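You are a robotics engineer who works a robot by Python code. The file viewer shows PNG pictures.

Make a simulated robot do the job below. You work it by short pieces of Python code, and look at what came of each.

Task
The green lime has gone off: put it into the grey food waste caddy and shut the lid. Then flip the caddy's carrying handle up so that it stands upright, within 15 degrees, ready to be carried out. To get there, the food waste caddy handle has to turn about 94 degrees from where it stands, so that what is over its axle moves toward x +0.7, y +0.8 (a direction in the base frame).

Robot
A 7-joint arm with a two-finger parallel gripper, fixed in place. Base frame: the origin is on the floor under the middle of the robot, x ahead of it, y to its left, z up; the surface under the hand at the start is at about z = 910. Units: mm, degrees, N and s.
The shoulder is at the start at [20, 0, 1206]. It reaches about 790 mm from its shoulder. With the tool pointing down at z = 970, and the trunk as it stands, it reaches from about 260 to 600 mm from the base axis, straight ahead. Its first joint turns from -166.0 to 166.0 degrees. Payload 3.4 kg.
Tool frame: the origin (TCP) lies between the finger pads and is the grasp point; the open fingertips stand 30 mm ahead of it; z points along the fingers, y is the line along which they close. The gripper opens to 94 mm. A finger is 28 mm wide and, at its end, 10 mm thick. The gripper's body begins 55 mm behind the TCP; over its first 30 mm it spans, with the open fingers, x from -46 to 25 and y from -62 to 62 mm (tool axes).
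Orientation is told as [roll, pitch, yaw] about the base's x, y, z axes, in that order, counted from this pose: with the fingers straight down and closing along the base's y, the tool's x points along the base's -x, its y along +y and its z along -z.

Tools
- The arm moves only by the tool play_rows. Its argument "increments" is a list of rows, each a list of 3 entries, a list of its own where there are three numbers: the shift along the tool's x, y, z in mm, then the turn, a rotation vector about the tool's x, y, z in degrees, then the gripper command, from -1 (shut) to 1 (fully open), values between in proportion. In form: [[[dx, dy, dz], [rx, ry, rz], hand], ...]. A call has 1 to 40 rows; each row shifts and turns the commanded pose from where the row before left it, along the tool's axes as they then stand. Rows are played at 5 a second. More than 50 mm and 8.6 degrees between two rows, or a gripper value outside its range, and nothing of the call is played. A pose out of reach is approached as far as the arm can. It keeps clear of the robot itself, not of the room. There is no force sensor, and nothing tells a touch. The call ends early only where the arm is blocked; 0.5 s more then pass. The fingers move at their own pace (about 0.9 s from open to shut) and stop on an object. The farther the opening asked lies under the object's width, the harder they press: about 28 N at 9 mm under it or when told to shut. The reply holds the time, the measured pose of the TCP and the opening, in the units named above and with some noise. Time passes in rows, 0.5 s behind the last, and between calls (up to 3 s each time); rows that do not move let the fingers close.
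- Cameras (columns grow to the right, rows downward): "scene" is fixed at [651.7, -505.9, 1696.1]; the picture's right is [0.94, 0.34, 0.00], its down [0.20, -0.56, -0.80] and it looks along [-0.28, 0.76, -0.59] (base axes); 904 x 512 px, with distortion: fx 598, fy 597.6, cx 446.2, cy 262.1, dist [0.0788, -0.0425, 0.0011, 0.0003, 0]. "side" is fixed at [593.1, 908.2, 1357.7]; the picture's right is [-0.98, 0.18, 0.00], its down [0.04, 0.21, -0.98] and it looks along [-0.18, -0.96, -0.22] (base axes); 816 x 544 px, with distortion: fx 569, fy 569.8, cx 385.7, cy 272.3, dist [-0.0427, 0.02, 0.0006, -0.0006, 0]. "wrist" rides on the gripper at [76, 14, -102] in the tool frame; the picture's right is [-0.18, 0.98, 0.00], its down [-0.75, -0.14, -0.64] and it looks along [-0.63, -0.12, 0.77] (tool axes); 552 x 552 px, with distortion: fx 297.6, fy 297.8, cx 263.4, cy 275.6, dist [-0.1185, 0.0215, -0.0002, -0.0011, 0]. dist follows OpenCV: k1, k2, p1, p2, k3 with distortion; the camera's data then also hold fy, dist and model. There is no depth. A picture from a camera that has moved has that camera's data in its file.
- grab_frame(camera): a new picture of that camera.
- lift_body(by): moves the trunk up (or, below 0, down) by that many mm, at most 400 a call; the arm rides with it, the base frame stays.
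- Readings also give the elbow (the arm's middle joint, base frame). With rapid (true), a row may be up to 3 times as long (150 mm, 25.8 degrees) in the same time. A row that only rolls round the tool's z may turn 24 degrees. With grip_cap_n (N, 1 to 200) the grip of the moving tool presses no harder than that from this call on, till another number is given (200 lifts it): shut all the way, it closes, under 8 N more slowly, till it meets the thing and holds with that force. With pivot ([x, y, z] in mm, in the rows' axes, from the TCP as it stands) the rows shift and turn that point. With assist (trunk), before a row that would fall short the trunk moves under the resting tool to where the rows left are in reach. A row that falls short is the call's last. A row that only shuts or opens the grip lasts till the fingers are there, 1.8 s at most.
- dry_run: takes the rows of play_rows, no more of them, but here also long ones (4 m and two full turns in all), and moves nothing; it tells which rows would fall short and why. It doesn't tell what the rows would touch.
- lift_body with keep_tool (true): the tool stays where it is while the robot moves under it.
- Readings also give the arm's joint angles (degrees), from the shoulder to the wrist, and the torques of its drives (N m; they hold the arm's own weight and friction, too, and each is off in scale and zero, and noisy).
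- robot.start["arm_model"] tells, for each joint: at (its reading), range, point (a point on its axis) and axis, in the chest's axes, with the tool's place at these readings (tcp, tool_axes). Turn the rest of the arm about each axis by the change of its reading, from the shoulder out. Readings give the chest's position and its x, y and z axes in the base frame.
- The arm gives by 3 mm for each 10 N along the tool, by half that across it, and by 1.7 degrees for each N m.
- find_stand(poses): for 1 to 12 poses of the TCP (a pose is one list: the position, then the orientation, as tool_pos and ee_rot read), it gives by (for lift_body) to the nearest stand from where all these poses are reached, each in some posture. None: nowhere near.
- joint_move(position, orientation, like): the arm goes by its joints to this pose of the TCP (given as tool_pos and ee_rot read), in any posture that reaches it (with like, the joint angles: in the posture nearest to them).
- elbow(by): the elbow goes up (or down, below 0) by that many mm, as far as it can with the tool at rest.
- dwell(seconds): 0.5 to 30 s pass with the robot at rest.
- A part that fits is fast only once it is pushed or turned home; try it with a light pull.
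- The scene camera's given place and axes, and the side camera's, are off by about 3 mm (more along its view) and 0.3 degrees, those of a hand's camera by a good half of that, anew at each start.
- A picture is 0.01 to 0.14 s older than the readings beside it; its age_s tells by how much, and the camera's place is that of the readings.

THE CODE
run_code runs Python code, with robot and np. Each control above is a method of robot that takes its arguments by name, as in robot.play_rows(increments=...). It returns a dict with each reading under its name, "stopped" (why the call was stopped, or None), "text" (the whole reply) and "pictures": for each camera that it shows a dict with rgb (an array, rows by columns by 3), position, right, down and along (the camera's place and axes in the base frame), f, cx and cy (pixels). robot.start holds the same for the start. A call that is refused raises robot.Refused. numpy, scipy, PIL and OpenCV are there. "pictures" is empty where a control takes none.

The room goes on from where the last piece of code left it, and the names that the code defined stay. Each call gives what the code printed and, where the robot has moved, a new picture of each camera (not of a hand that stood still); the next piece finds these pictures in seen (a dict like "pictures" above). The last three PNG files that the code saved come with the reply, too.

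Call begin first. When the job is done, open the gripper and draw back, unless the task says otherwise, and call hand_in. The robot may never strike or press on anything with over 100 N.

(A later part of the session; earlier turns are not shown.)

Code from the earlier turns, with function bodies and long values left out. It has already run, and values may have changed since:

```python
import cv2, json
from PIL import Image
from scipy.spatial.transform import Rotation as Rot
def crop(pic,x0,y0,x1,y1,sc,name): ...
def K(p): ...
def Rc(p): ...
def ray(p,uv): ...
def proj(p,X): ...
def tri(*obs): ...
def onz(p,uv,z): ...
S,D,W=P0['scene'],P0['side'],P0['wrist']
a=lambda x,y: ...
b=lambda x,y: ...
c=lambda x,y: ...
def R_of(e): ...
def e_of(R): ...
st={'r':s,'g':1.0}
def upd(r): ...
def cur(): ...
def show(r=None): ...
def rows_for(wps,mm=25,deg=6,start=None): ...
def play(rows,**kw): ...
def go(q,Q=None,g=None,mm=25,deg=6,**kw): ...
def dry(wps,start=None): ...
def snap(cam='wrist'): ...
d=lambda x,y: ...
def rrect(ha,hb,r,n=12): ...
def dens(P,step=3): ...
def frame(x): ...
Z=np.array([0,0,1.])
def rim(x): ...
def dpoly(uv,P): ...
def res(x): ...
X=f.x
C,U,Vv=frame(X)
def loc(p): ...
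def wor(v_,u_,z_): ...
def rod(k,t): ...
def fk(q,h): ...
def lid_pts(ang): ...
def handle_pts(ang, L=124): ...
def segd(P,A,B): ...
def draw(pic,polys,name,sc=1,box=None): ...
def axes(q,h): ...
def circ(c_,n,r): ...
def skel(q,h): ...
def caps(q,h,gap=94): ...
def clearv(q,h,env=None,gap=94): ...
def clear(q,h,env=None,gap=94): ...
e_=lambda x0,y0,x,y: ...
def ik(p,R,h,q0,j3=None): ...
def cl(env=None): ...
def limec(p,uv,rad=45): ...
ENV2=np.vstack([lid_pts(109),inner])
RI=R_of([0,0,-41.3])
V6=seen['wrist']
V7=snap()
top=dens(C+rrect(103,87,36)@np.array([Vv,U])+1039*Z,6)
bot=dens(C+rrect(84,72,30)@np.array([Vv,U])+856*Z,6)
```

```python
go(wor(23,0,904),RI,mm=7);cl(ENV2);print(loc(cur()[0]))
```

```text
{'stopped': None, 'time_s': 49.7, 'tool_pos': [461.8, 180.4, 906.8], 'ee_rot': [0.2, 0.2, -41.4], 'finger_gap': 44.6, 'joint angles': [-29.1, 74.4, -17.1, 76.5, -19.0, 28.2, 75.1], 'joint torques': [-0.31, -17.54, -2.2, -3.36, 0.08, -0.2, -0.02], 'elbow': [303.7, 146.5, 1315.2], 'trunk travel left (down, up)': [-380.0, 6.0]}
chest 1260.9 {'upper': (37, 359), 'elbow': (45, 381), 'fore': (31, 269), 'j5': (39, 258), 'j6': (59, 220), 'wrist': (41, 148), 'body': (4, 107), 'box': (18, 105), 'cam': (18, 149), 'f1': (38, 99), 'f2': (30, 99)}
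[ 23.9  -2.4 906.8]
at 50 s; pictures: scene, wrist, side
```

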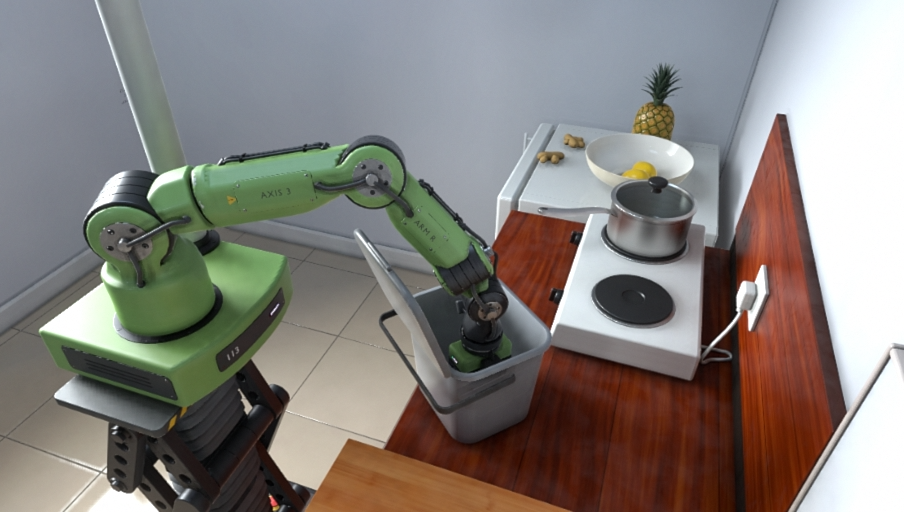

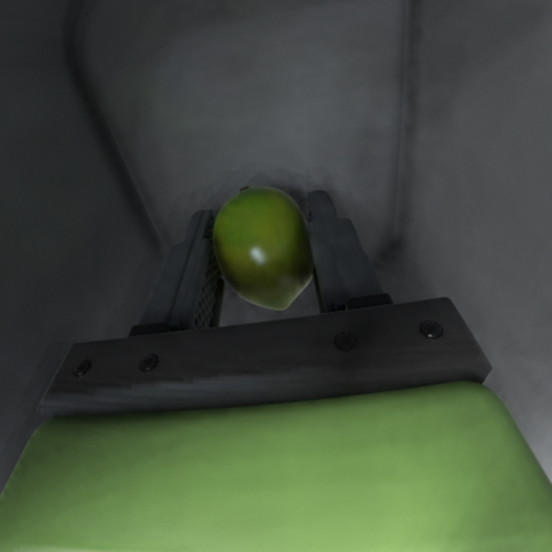

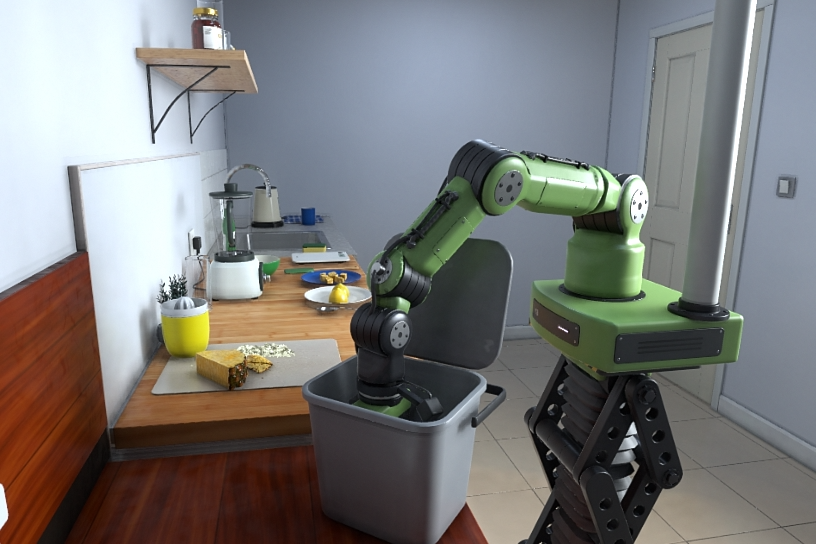

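```python
st['cmd']=(cur()[0]+np.array([0.7,0.8,-1]),cur()[1])
def apply(rows,start):
    p,R=start;p=p.copy()
    for dp,rv,g in rows:
        p=p+R@np.array(dp);R=R@Rot.from_rotvec(np.radians(rv)).as_matrix()
    return p,R
def path(wps,mm=25,deg=6,quiet=False,**kw):
    rows=rows_for(wps,mm,deg,st['cmd']);r=play(rows,**kw)
    if r['stopped']: st['cmd']=cur()
    else: st['cmd']=apply(rows,st['cmd'])
    st['g']=wps[-1][2]
    if not quiet: show()
    return r
def go(q,Q=None,g=None,mm=25,deg=6,**kw):
    return path([(q,st['cmd'][1] if Q is None else Q,st['g'] if g is None else g)],mm,deg,**kw)
def grip(gap,**kw):
    st['g']=float(np.clip(gap/47-1,-1,1));play([[[0,0,0],[0,0,0],st['g']]]*2,**kw);show()
go(wor(23,0,902),RI,mm=3)
grip(66)
robot.dwell(seconds=1)
Image.fromarray(snap()['rgb']).save('a.png')
go(wor(23,0,960),RI,mm=8);cl(ENV2)
go(wor(23,0,1120),RI,mm=14);cl(ENV2)
```

```text
{'stopped': None, 'time_s': 50.3, 'tool_pos': [461.4, 184.3, 901.8], 'ee_rot': [-0.3, -0.2, -41.3], 'finger_gap': 44.6, 'joint angles': [-29.6, 75.5, -16.9, 75.4, -18.4, 28.5, 75.6], 'joint torques': [-0.16, -17.32, -1.69, -3.41, 0.13, -0.21, -0.01], 'elbow': [304.1, 150.1, 1309.7], 'trunk travel left (down, up)': [-380.0, 6.0]}
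{'stopped': None, 'time_s': 51.5, 'tool_pos': [461.7, 183.6, 902.6], 'ee_rot': [-0.4, -0.1, -41.4], 'finger_gap': 65.7, 'joint angles': [-29.5, 75.5, -16.9, 75.3, -18.4, 28.7, 75.6], 'joint torques': [-0.19, -16.85, -1.48, -3.29, -0.01, -0.14, -0.03], 'elbow': [304.1, 150.1, 1309.7], 'trunk travel left (down, up)': [-380.0, 6.0]}
{'stopped': None, 'time_s': 54.7, 'tool_pos': [461.6, 184.6, 961.0], 'ee_rot': [-0.3, -0.2, -41.3], 'finger_gap': 65.7, 'joint angles': [-30.2, 66.6, -17.5, 81.0, -18.6, 32.1, 74.6], 'joint torques': [-0.58, -16.62, -1.69, -3.76, 0.1, -0.04, 0.13], 'elbow': [293.5, 144.8, 1358.3], 'trunk travel left (down, up)': [-380.0, 6.0]}
chest 1260.9 {'upper': (75, 381), 'elbow': (85, 422), 'fore': (55, 314), 'j5': (55, 303), 'j6': (85, 266), 'wrist': (59, 201), 'body': (11, 159), 'box': (27, 158), 'cam': (29, 201), 'f1': (31, 99), 'f2': (25, 99)}
{'stopped': None, 'time_s': 57.5, 'tool_pos': [461.3, 183.6, 1121.1], 'ee_rot': [-0.4, -0.2, -41.4], 'finger_gap': 65.7, 'joint angles': [-29.8, 46.9, -17.1, 82.2, -19.3, 50.7, 74.4], 'joint torques': [0.08, -15.3, -1.17, -5.28, -0.04, -0.05, 0.01], 'elbow': [249.7, 120.0, 1457.8], 'trunk travel left (down, up)': [-380.0, 6.0]}
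chest 1260.9 {'upper': (157, 401), 'elbow': (184, 513), 'fore': (140, 445), 'j5': (123, 430), 'j6': (145, 410), 'wrist': (117, 344), 'body': (68, 294), 'box': (111, 298), 'cam': (141, 361), 'f1': (71, 99), 'f2': (58, 99)}
at 58 s; pictures: scene, wrist, side, a.png
```

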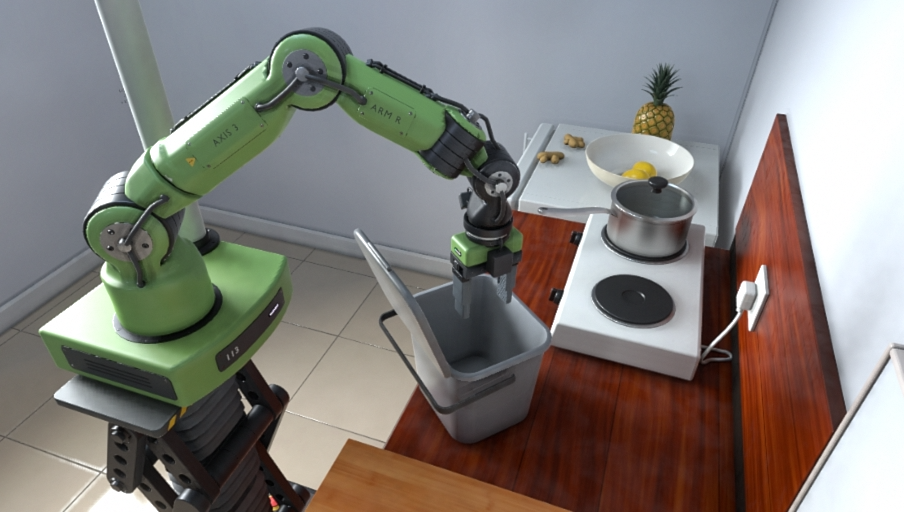

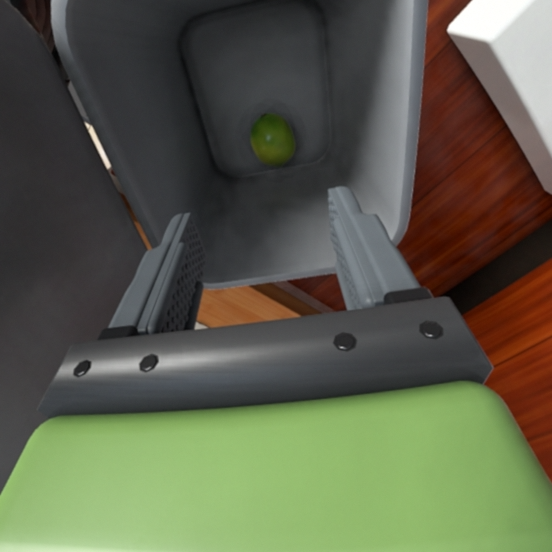

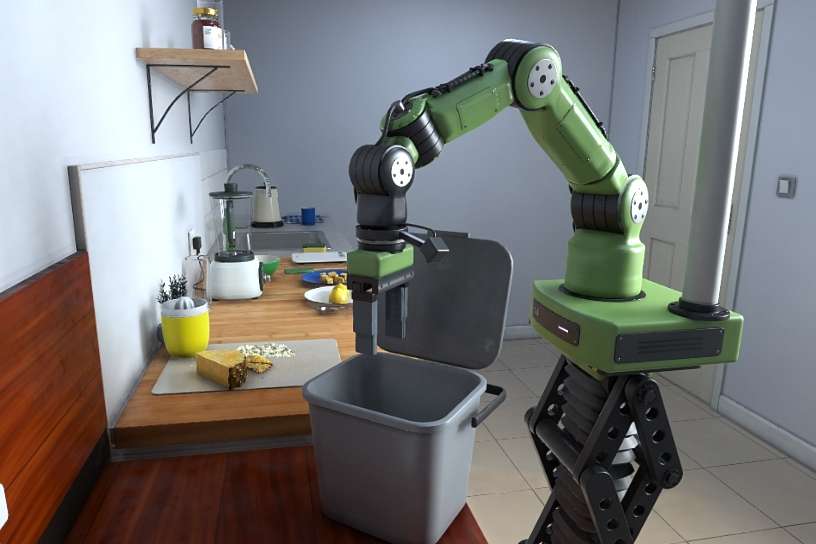

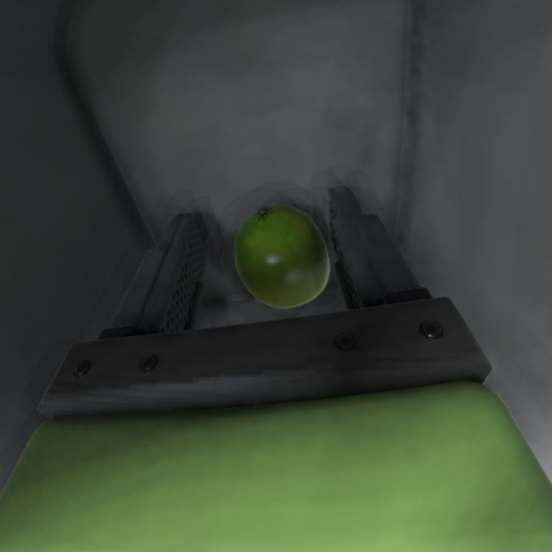

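```python
path([(wor(10,0,1290),RI,st['g']),(wor(0,-160,1295),RI,50/47-1)],mm=20);cl(ENV2)
V8=snap()
def lid_edge(ang,off=0,hu=-95,hz=1043):
    q=dens(rrect(110,95,42),5);e=U*np.cos(np.radians(ang))+Z*np.sin(np.radians(ang));n=-U*np.sin(np.radians(ang))+Z*np.cos(np.radians(ang))
    return wor(0,hu,hz)+q[:,:1]*Vv+(q[:,1:]+95)*e+off*n
draw(V8,[lid_edge(109),lid_edge(109,10),handle_pts(-5)],'a.png',2)
```

```text
{'stopped': None, 'time_s': 61.7, 'tool_pos': [341.2, 80.6, 1296.6], 'ee_rot': [-0.2, -0.3, -41.5], 'finger_gap': 49.5, 'joint angles': [-41.9, 9.6, -35.1, 105.3, -12.9, 66.2, 60.4], 'joint torques': [-0.06, -6.88, -0.59, -5.84, 0.05, 0.01, 0.08], 'elbow': [94.9, 39.4, 1574.1], 'trunk travel left (down, up)': [-380.0, 6.0]}
chest 1260.4 {'upper': (242, 400), 'elbow': (355, 648), 'fore': (274, 584), 'j5': (260, 568), 'j6': (244, 559), 'wrist': (164, 482), 'body': (123, 437), 'box': (121, 437), 'cam': (165, 497), 'f1': (51, 99), 'f2': (53, 99)}
at 62 s; pictures: scene, wrist, side, a.png
```

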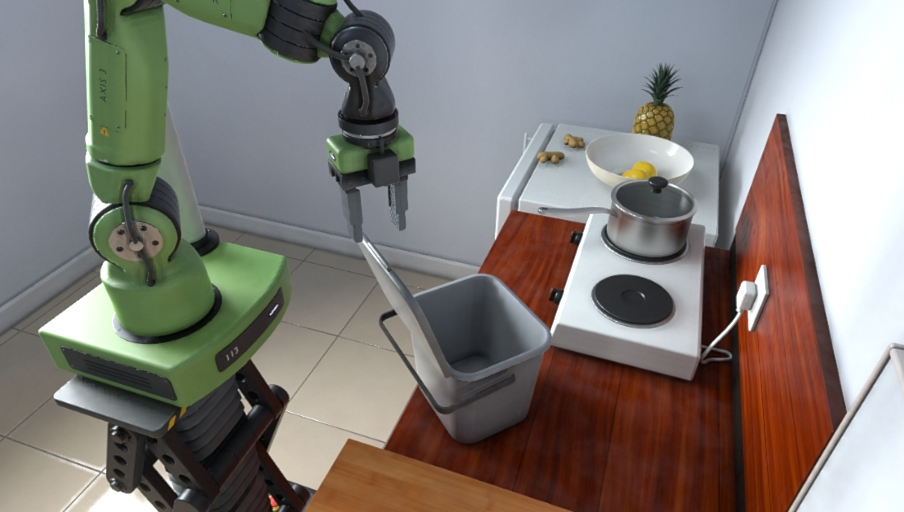

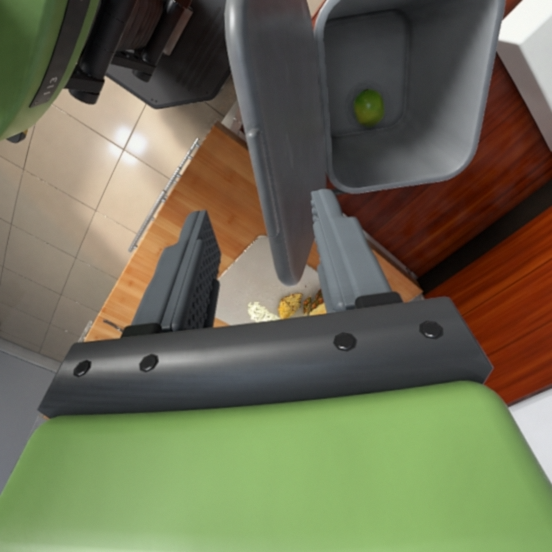

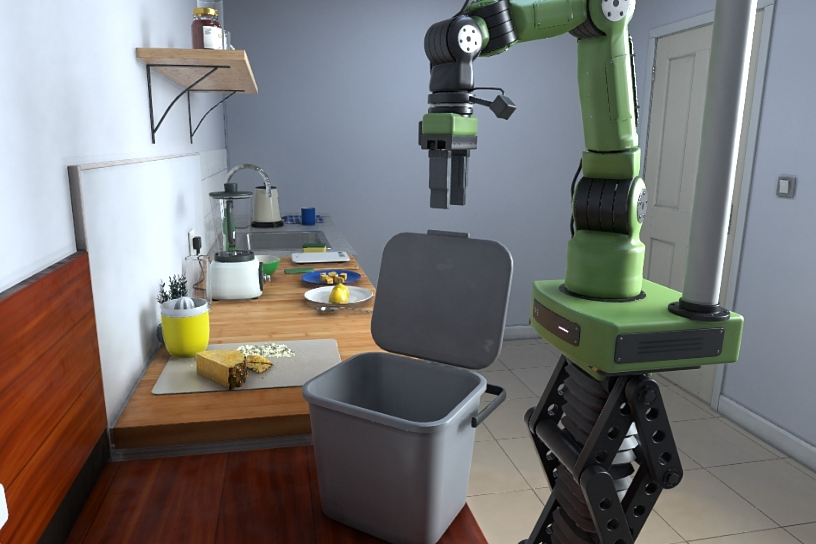

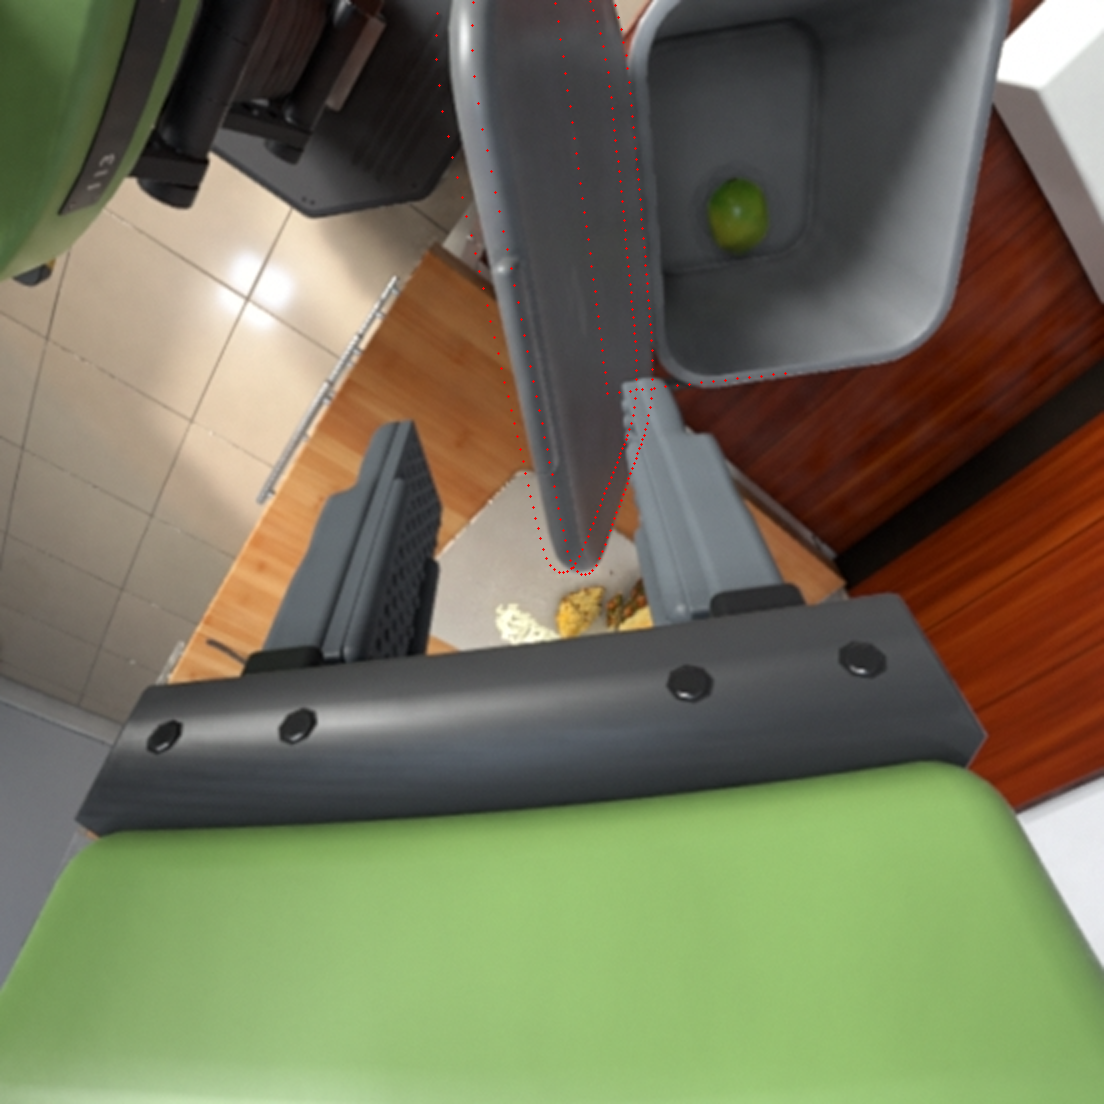

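```python
go(wor(0,-157,1220),RI,mm=12)
Image.fromarray(snap()['rgb']).save('a.png')
path([(wor(0,-110,1226),RI,st['g']),(wor(0,-55,1226),RI,st['g'])],mm=6)
upd(robot.dwell(seconds=1))
```

```text
{'stopped': None, 'time_s': 63.6, 'tool_pos': [342.7, 81.5, 1220.4], 'ee_rot': [-0.4, -0.4, -41.4], 'finger_gap': 49.5, 'joint angles': [-39.8, 16.1, -34.1, 115.3, -13.5, 50.5, 58.7], 'joint torques': [-0.39, -8.95, -1.37, -4.63, 0.11, -0.07, 0.0], 'elbow': [119.0, 60.6, 1562.2], 'trunk travel left (down, up)': [-380.0, 6.0]}
{'stopped': None, 'time_s': 67.5, 'tool_pos': [410.0, 156.9, 1228.2], 'ee_rot': [-0.5, -0.4, -41.4], 'finger_gap': 49.5, 'joint angles': [-34.4, 28.8, -23.4, 91.6, -21.6, 60.0, 73.9], 'joint torques': [-0.06, -12.36, -1.46, -5.0, 0.01, -0.1, 0.02], 'elbow': [176.3, 90.8, 1528.6], 'trunk travel left (down, up)': [-380.0, 6.0]}
at 69 s; pictures: scene, wrist, side, a.png
```

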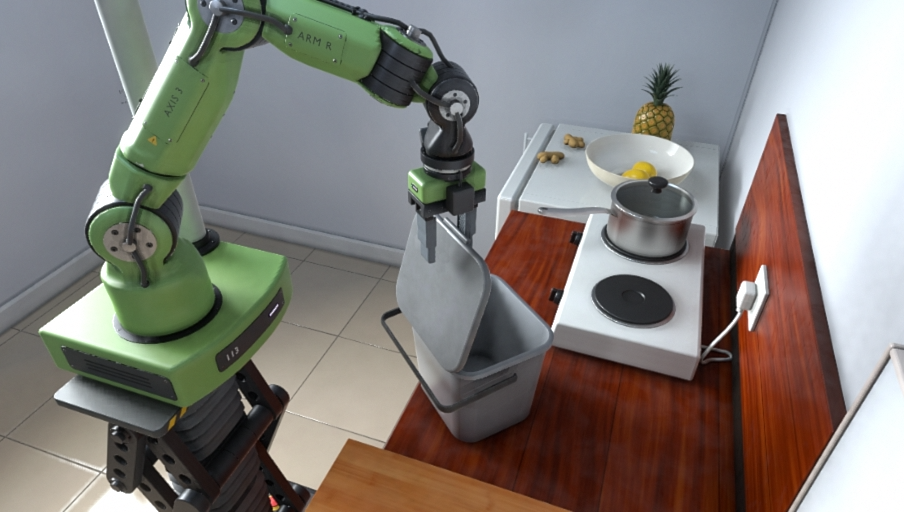

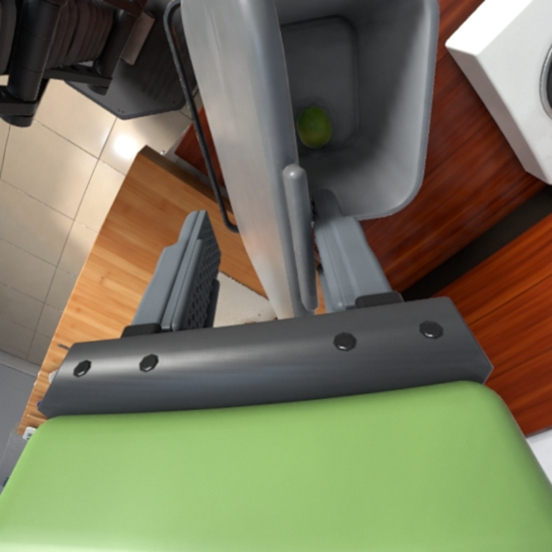

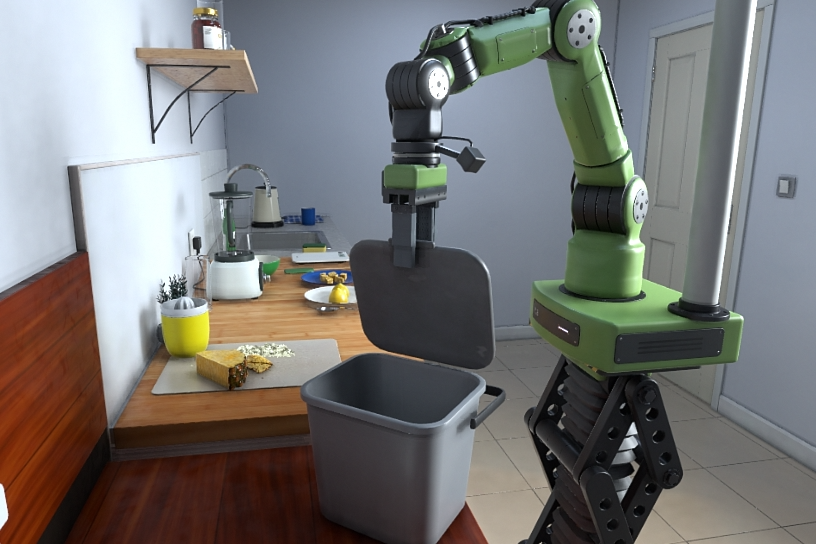

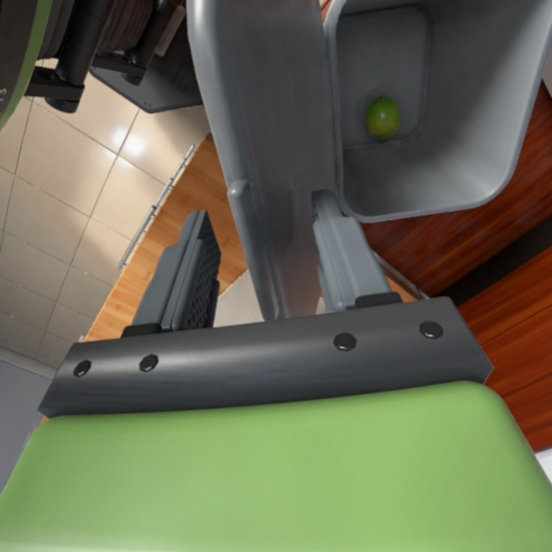

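```python
S1,D1,W1=snap('scene'),snap('side'),snap()
draw(S1,[dens(rim(X),5),handle_pts(-5),lid_edge(71)],'a.png',4,(360,190,580,460))
draw(D1,[dens(rim(X),5),handle_pts(-5),lid_edge(71)],'b.png',3.5,(280,220,530,544))
A=cv2.cvtColor(D['rgb'],cv2.COLOR_RGB2GRAY);B=cv2.cvtColor(D1['rgb'],cv2.COLOR_RGB2GRAY)
im=np.dstack([A,B,B])[330:544,280:530];Image.fromarray(im).resize((1000,856),Image.BICUBIC).save('c.png')
```

```text
at 69 s; pictures: a.png, b.png, c.png
```

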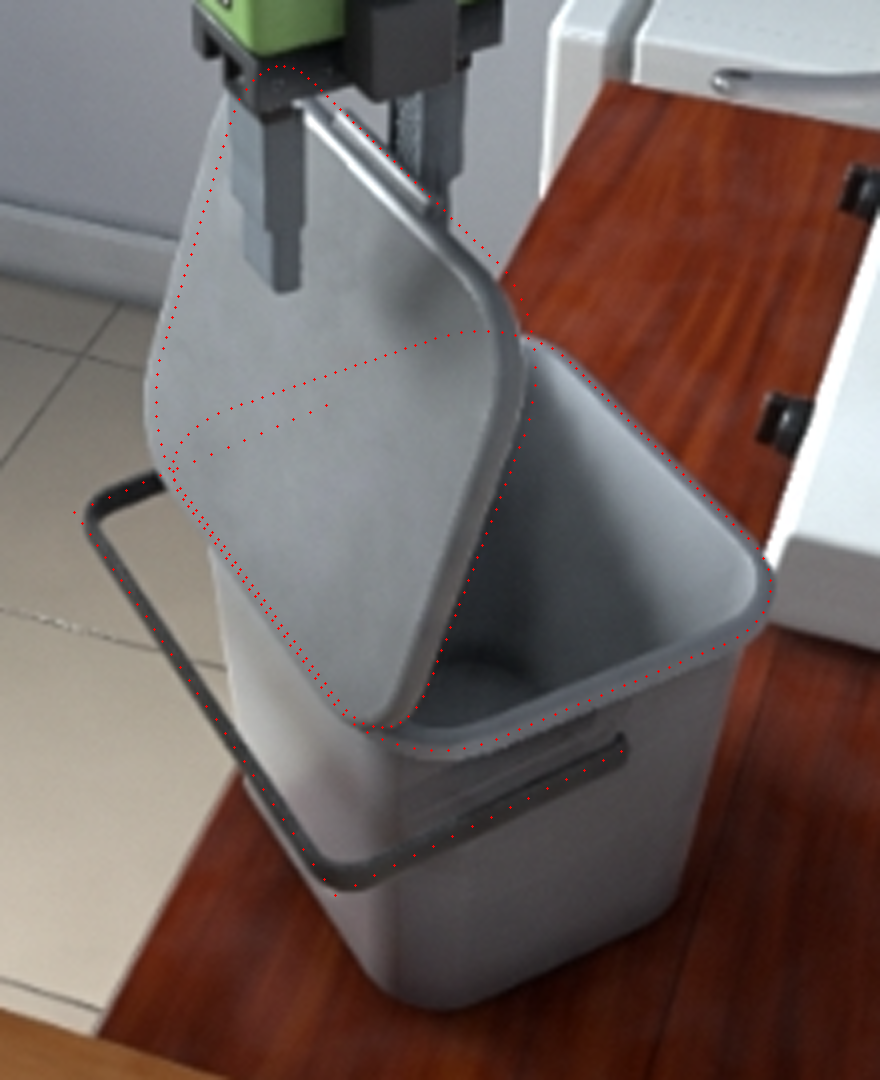

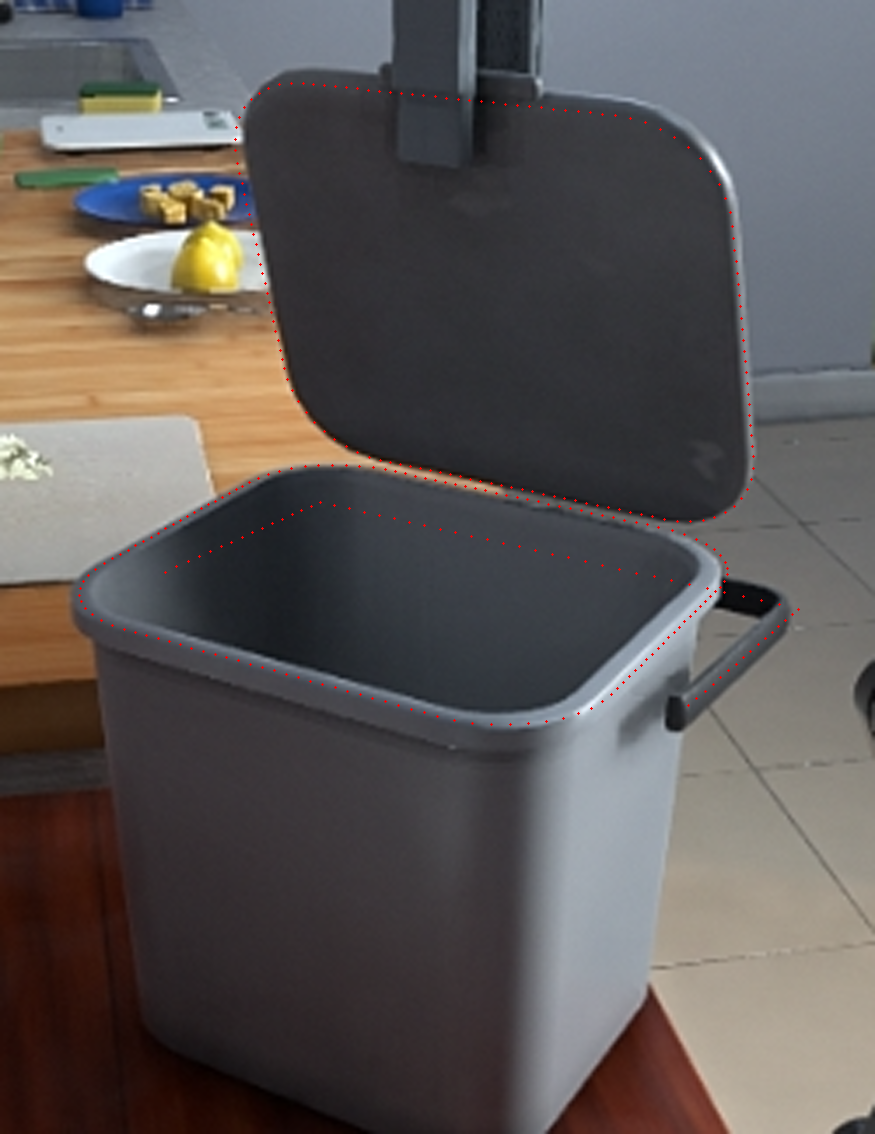

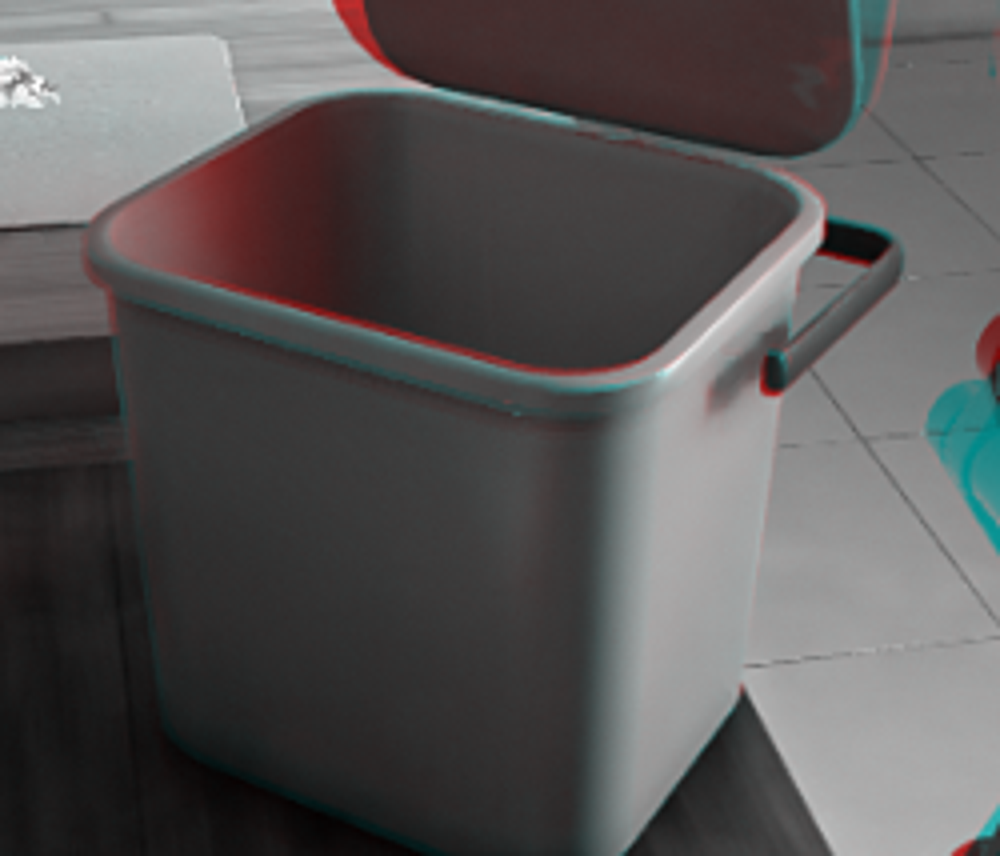

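```python
C_orig=C.copy()
def lidtcp(th,dd):
    t=np.radians(th);return wor(0,-92+197*np.cos(t)+4*np.sin(t)-47,1043+197*np.sin(t)+30-dd)
p,R=st['cmd']
play([[[0,0,0],[0,0,0],g] for g in np.linspace(st['g'],1,5)[1:]]);st['g']=1;show()
wps=[(lidtcp(th,dd),RI,1) for th,dd in ((62,26),(56,26),(50,25),(45,25),(40,24),(35,23))]
path(wps,mm=6)
S1,D1,W1=snap('scene'),snap('side'),snap()
draw(S1,[lid_edge(35,0,-92)],'a.png',4,(370,200,590,450))
draw(D1,[lid_edge(35,0,-92)],'b.png',4,(270,230,530,470))
```

```text
{'stopped': None, 'time_s': 70.5, 'tool_pos': [410.1, 156.9, 1228.1], 'ee_rot': [-0.4, 0.2, -41.4], 'finger_gap': 93.6, 'joint angles': [-33.8, 28.9, -22.9, 91.3, -22.1, 60.2, 74.3], 'joint torques': [-0.39, -12.5, -1.07, -4.5, -0.01, 0.01, -0.01], 'elbow': [181.4, 91.6, 1525.9], 'trunk travel left (down, up)': [-380.0, 6.0]}
{'stopped': None, 'time_s': 75.0, 'tool_pos': [463.7, 216.5, 1163.7], 'ee_rot': [-0.4, 0.2, -41.4], 'finger_gap': 93.9, 'joint angles': [-30.8, 45.6, -14.2, 73.3, -21.0, 60.6, 80.6], 'joint torques': [-0.61, -15.8, -1.15, -4.5, -0.03, 0.08, -0.03], 'elbow': [242.0, 121.9, 1463.5], 'trunk travel left (down, up)': [-380.0, 6.0]}
at 75 s; pictures: scene, wrist, side, a.png, b.png
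```

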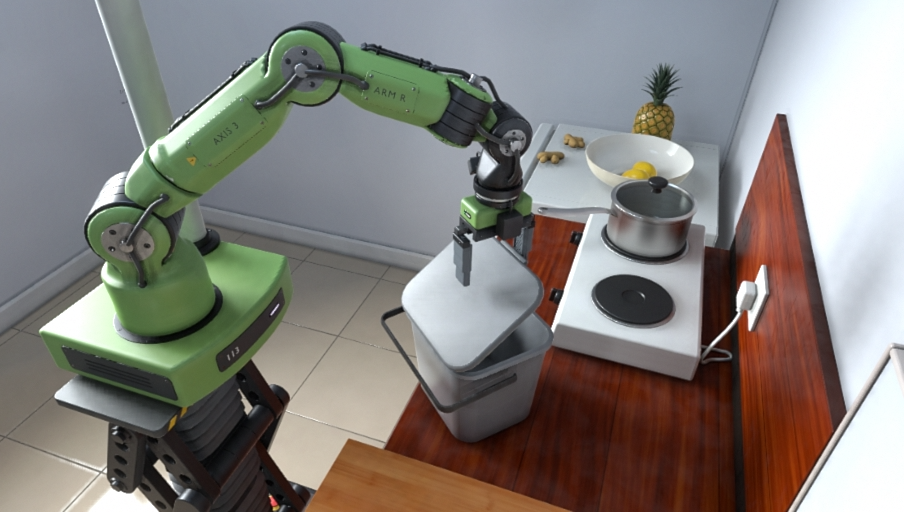

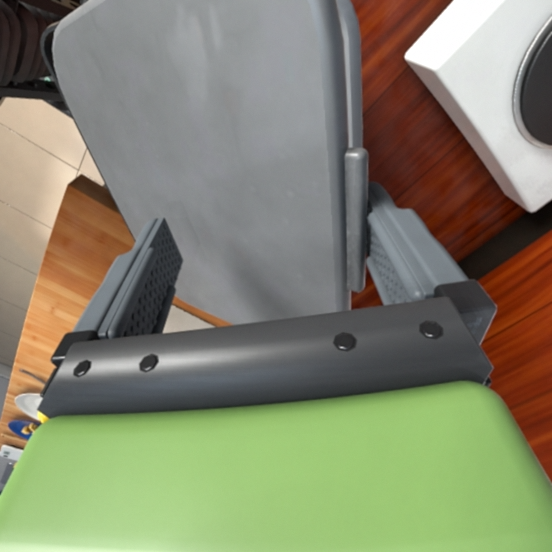

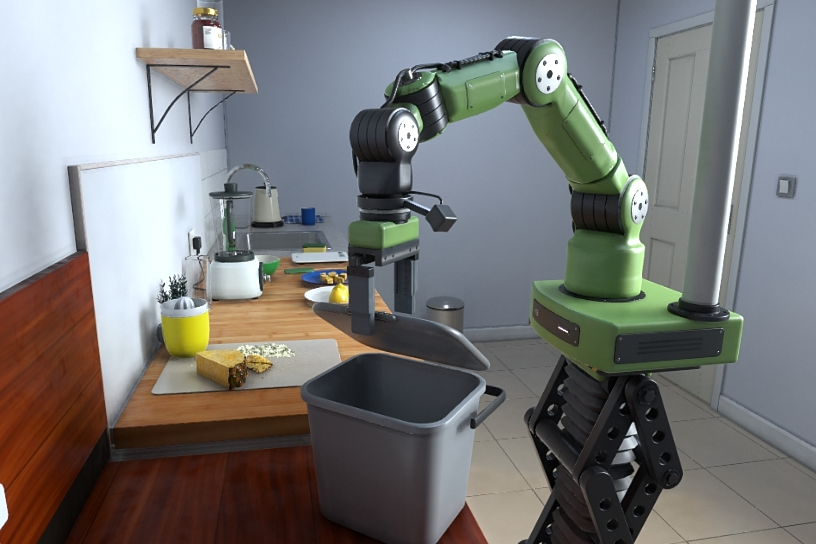

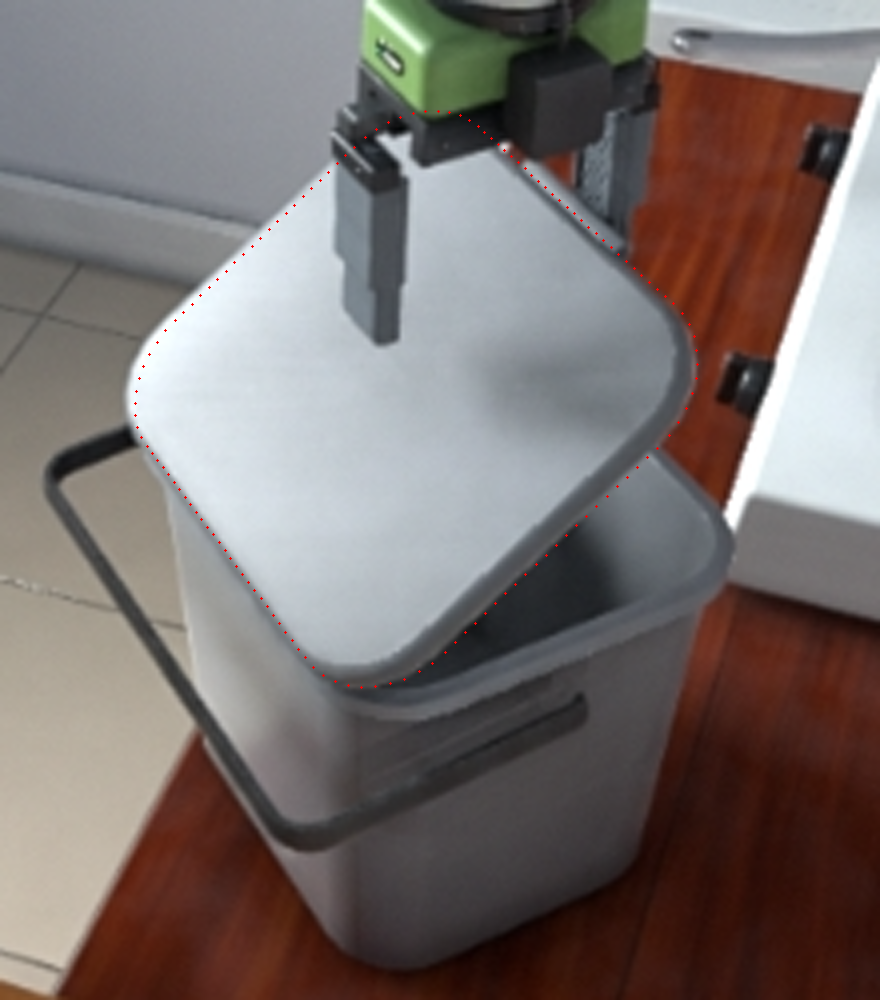

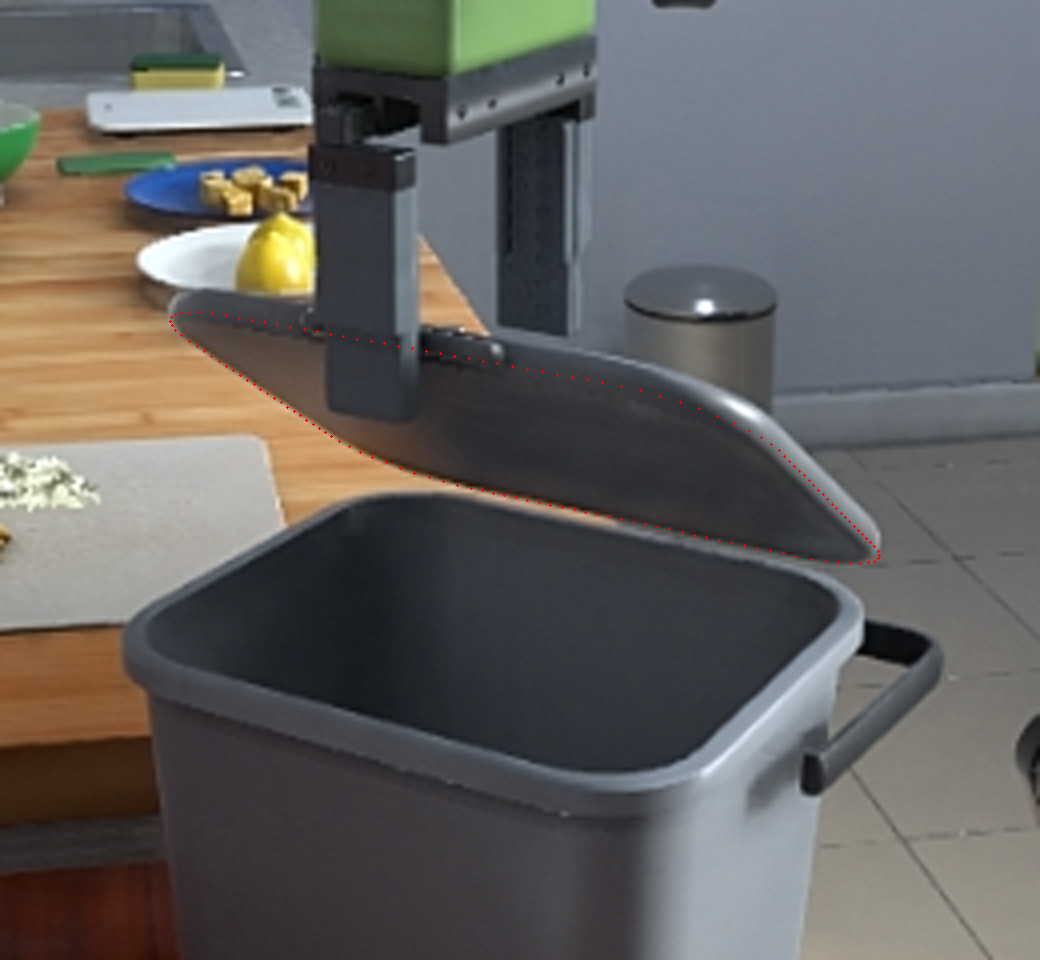

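```python
def lidpose(th,dd,al):
    t=np.radians(th);c_=wor(0,-92+197*np.cos(t)+4*np.sin(t),1043+197*np.sin(t))
    a_=np.radians(al);y=np.cos(a_)*U-np.sin(a_)*Z;z=-np.sin(a_)*U-np.cos(a_)*Z
    R=np.column_stack([np.cross(y,z),y,z]);return c_-47*y-(30-dd)*z,R,1
wps=[lidpose(*w) for w in ((32,22,3),(28,21,6),(24,20,8),(20,19,10),(15,17,10))]
r=robot.dry_run(increments=rows_for(wps+[lidpose(3,10,10)],50,8,st['cmd']));print(r['text'])
if 'every row' in r['text']:
    path(wps,mm=5,deg=1.5)
    S1,D1,W1=snap('scene'),snap('side'),snap()
    draw(D1,[lid_edge(15,0,-92)],'b.png',4,(270,230,530,470))
```

```text
every row is in reach
{'stopped': None, 'time_s': 78.7, 'tool_pos': [480.9, 240.1, 1113.1], 'ee_rot': [-10.3, -0.1, -41.3], 'finger_gap': 93.9, 'joint angles': [-29.9, 62.4, -8.5, 49.0, -16.3, 77.8, 82.4], 'joint torques': [0.13, -17.7, -0.94, -4.85, -0.01, 0.32, -0.01], 'elbow': [283.6, 144.0, 1380.0], 'trunk travel left (down, up)': [-380.0, 6.0]}
at 79 s; pictures: scene, wrist, side, b.png
```

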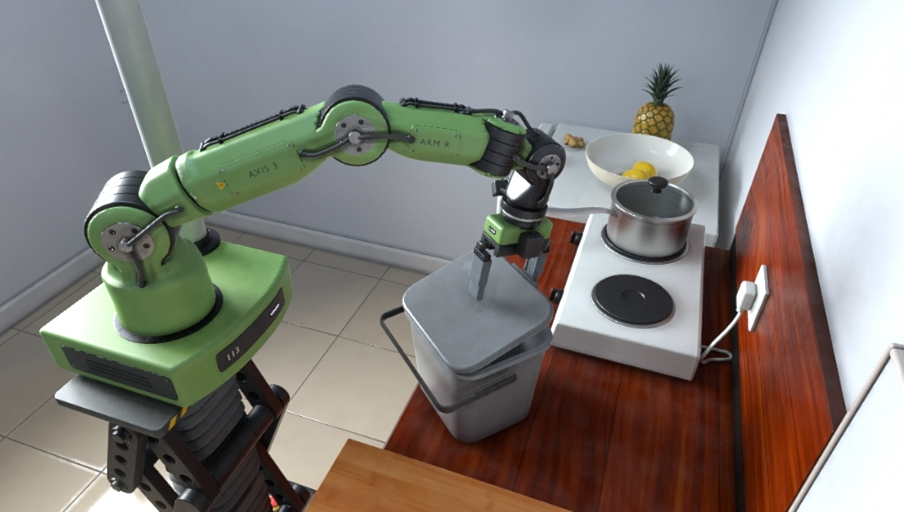

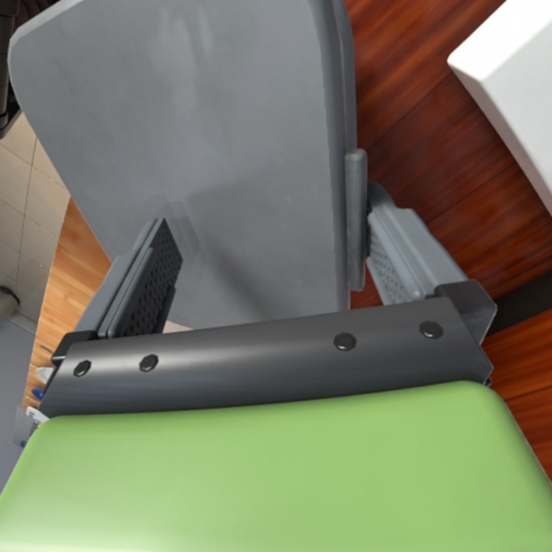

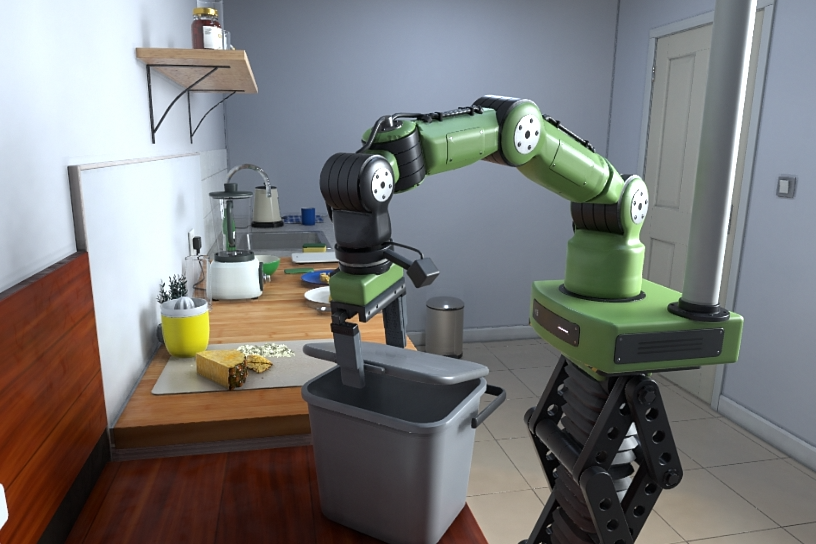

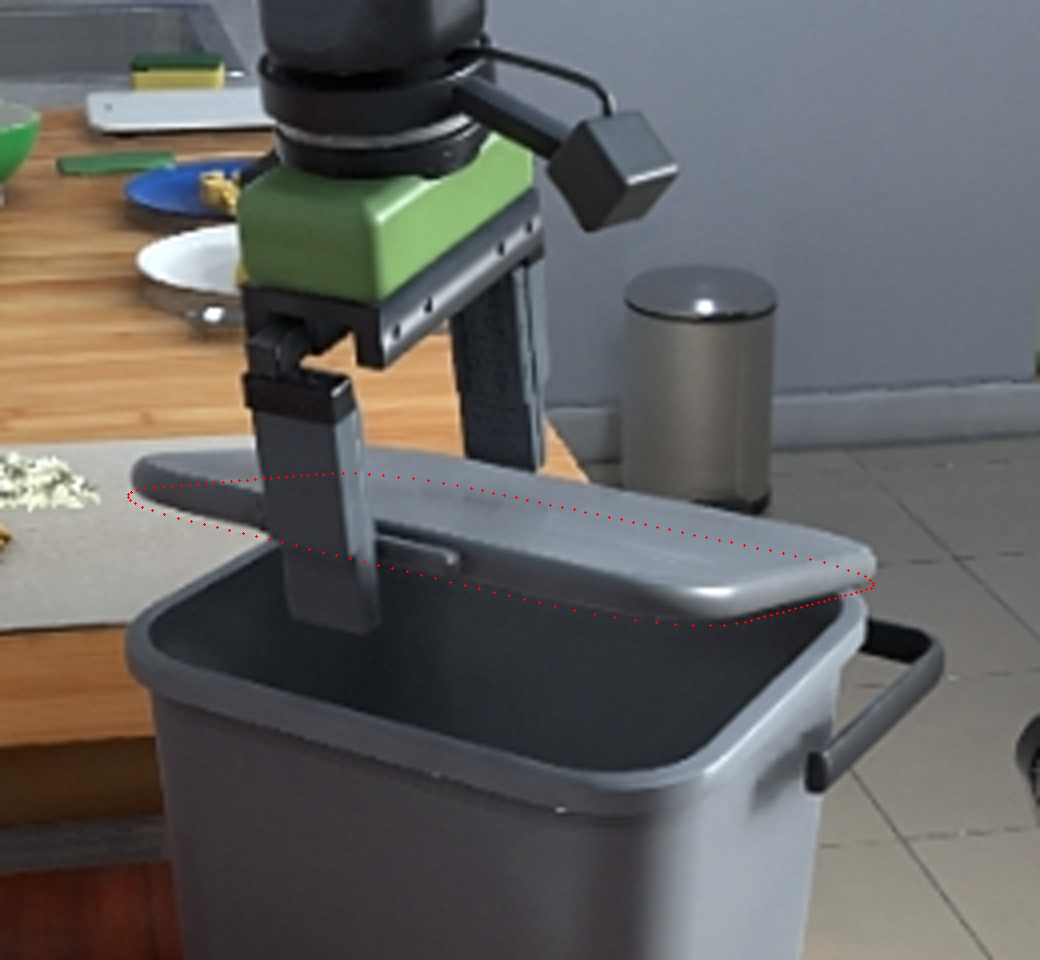

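```python
p,R=st['cmd']
path([(p+3*U-5*Z,R,1),(p+8*U-8*Z,R,1),(p+16*U-8*Z,R,1)],mm=1.2)
upd(robot.dwell(seconds=1))
crop(snap('side'),270,230,530,470,4,'a.png')
path([(wor(0,60,1160),RI,1)],mm=12)
```

```text
{'stopped': None, 'time_s': 82.5, 'tool_pos': [493.3, 251.9, 1106.5], 'ee_rot': [-10.4, -0.1, -41.3], 'finger_gap': 93.6, 'joint angles': [-29.2, 68.3, -5.8, 37.3, -13.6, 83.7, 81.5], 'joint torques': [-0.16, -18.12, -0.46, -5.5, 0.1, 0.16, 0.01], 'elbow': [293.1, 150.6, 1347.7], 'trunk travel left (down, up)': [-380.0, 6.0]}
{'stopped': None, 'time_s': 85.0, 'tool_pos': [484.7, 244.2, 1159.4], 'ee_rot': [-0.7, 0.1, -41.4], 'finger_gap': 93.6, 'joint angles': [-29.4, 52.1, -8.8, 60.2, -17.6, 67.5, 81.7], 'joint torques': [-0.1, -16.76, -1.0, -5.4, 0.04, -0.21, -0.03], 'elbow': [261.1, 131.7, 1434.3], 'trunk travel left (down, up)': [-380.0, 6.0]}
at 85 s; pictures: scene, wrist, side, a.png
```

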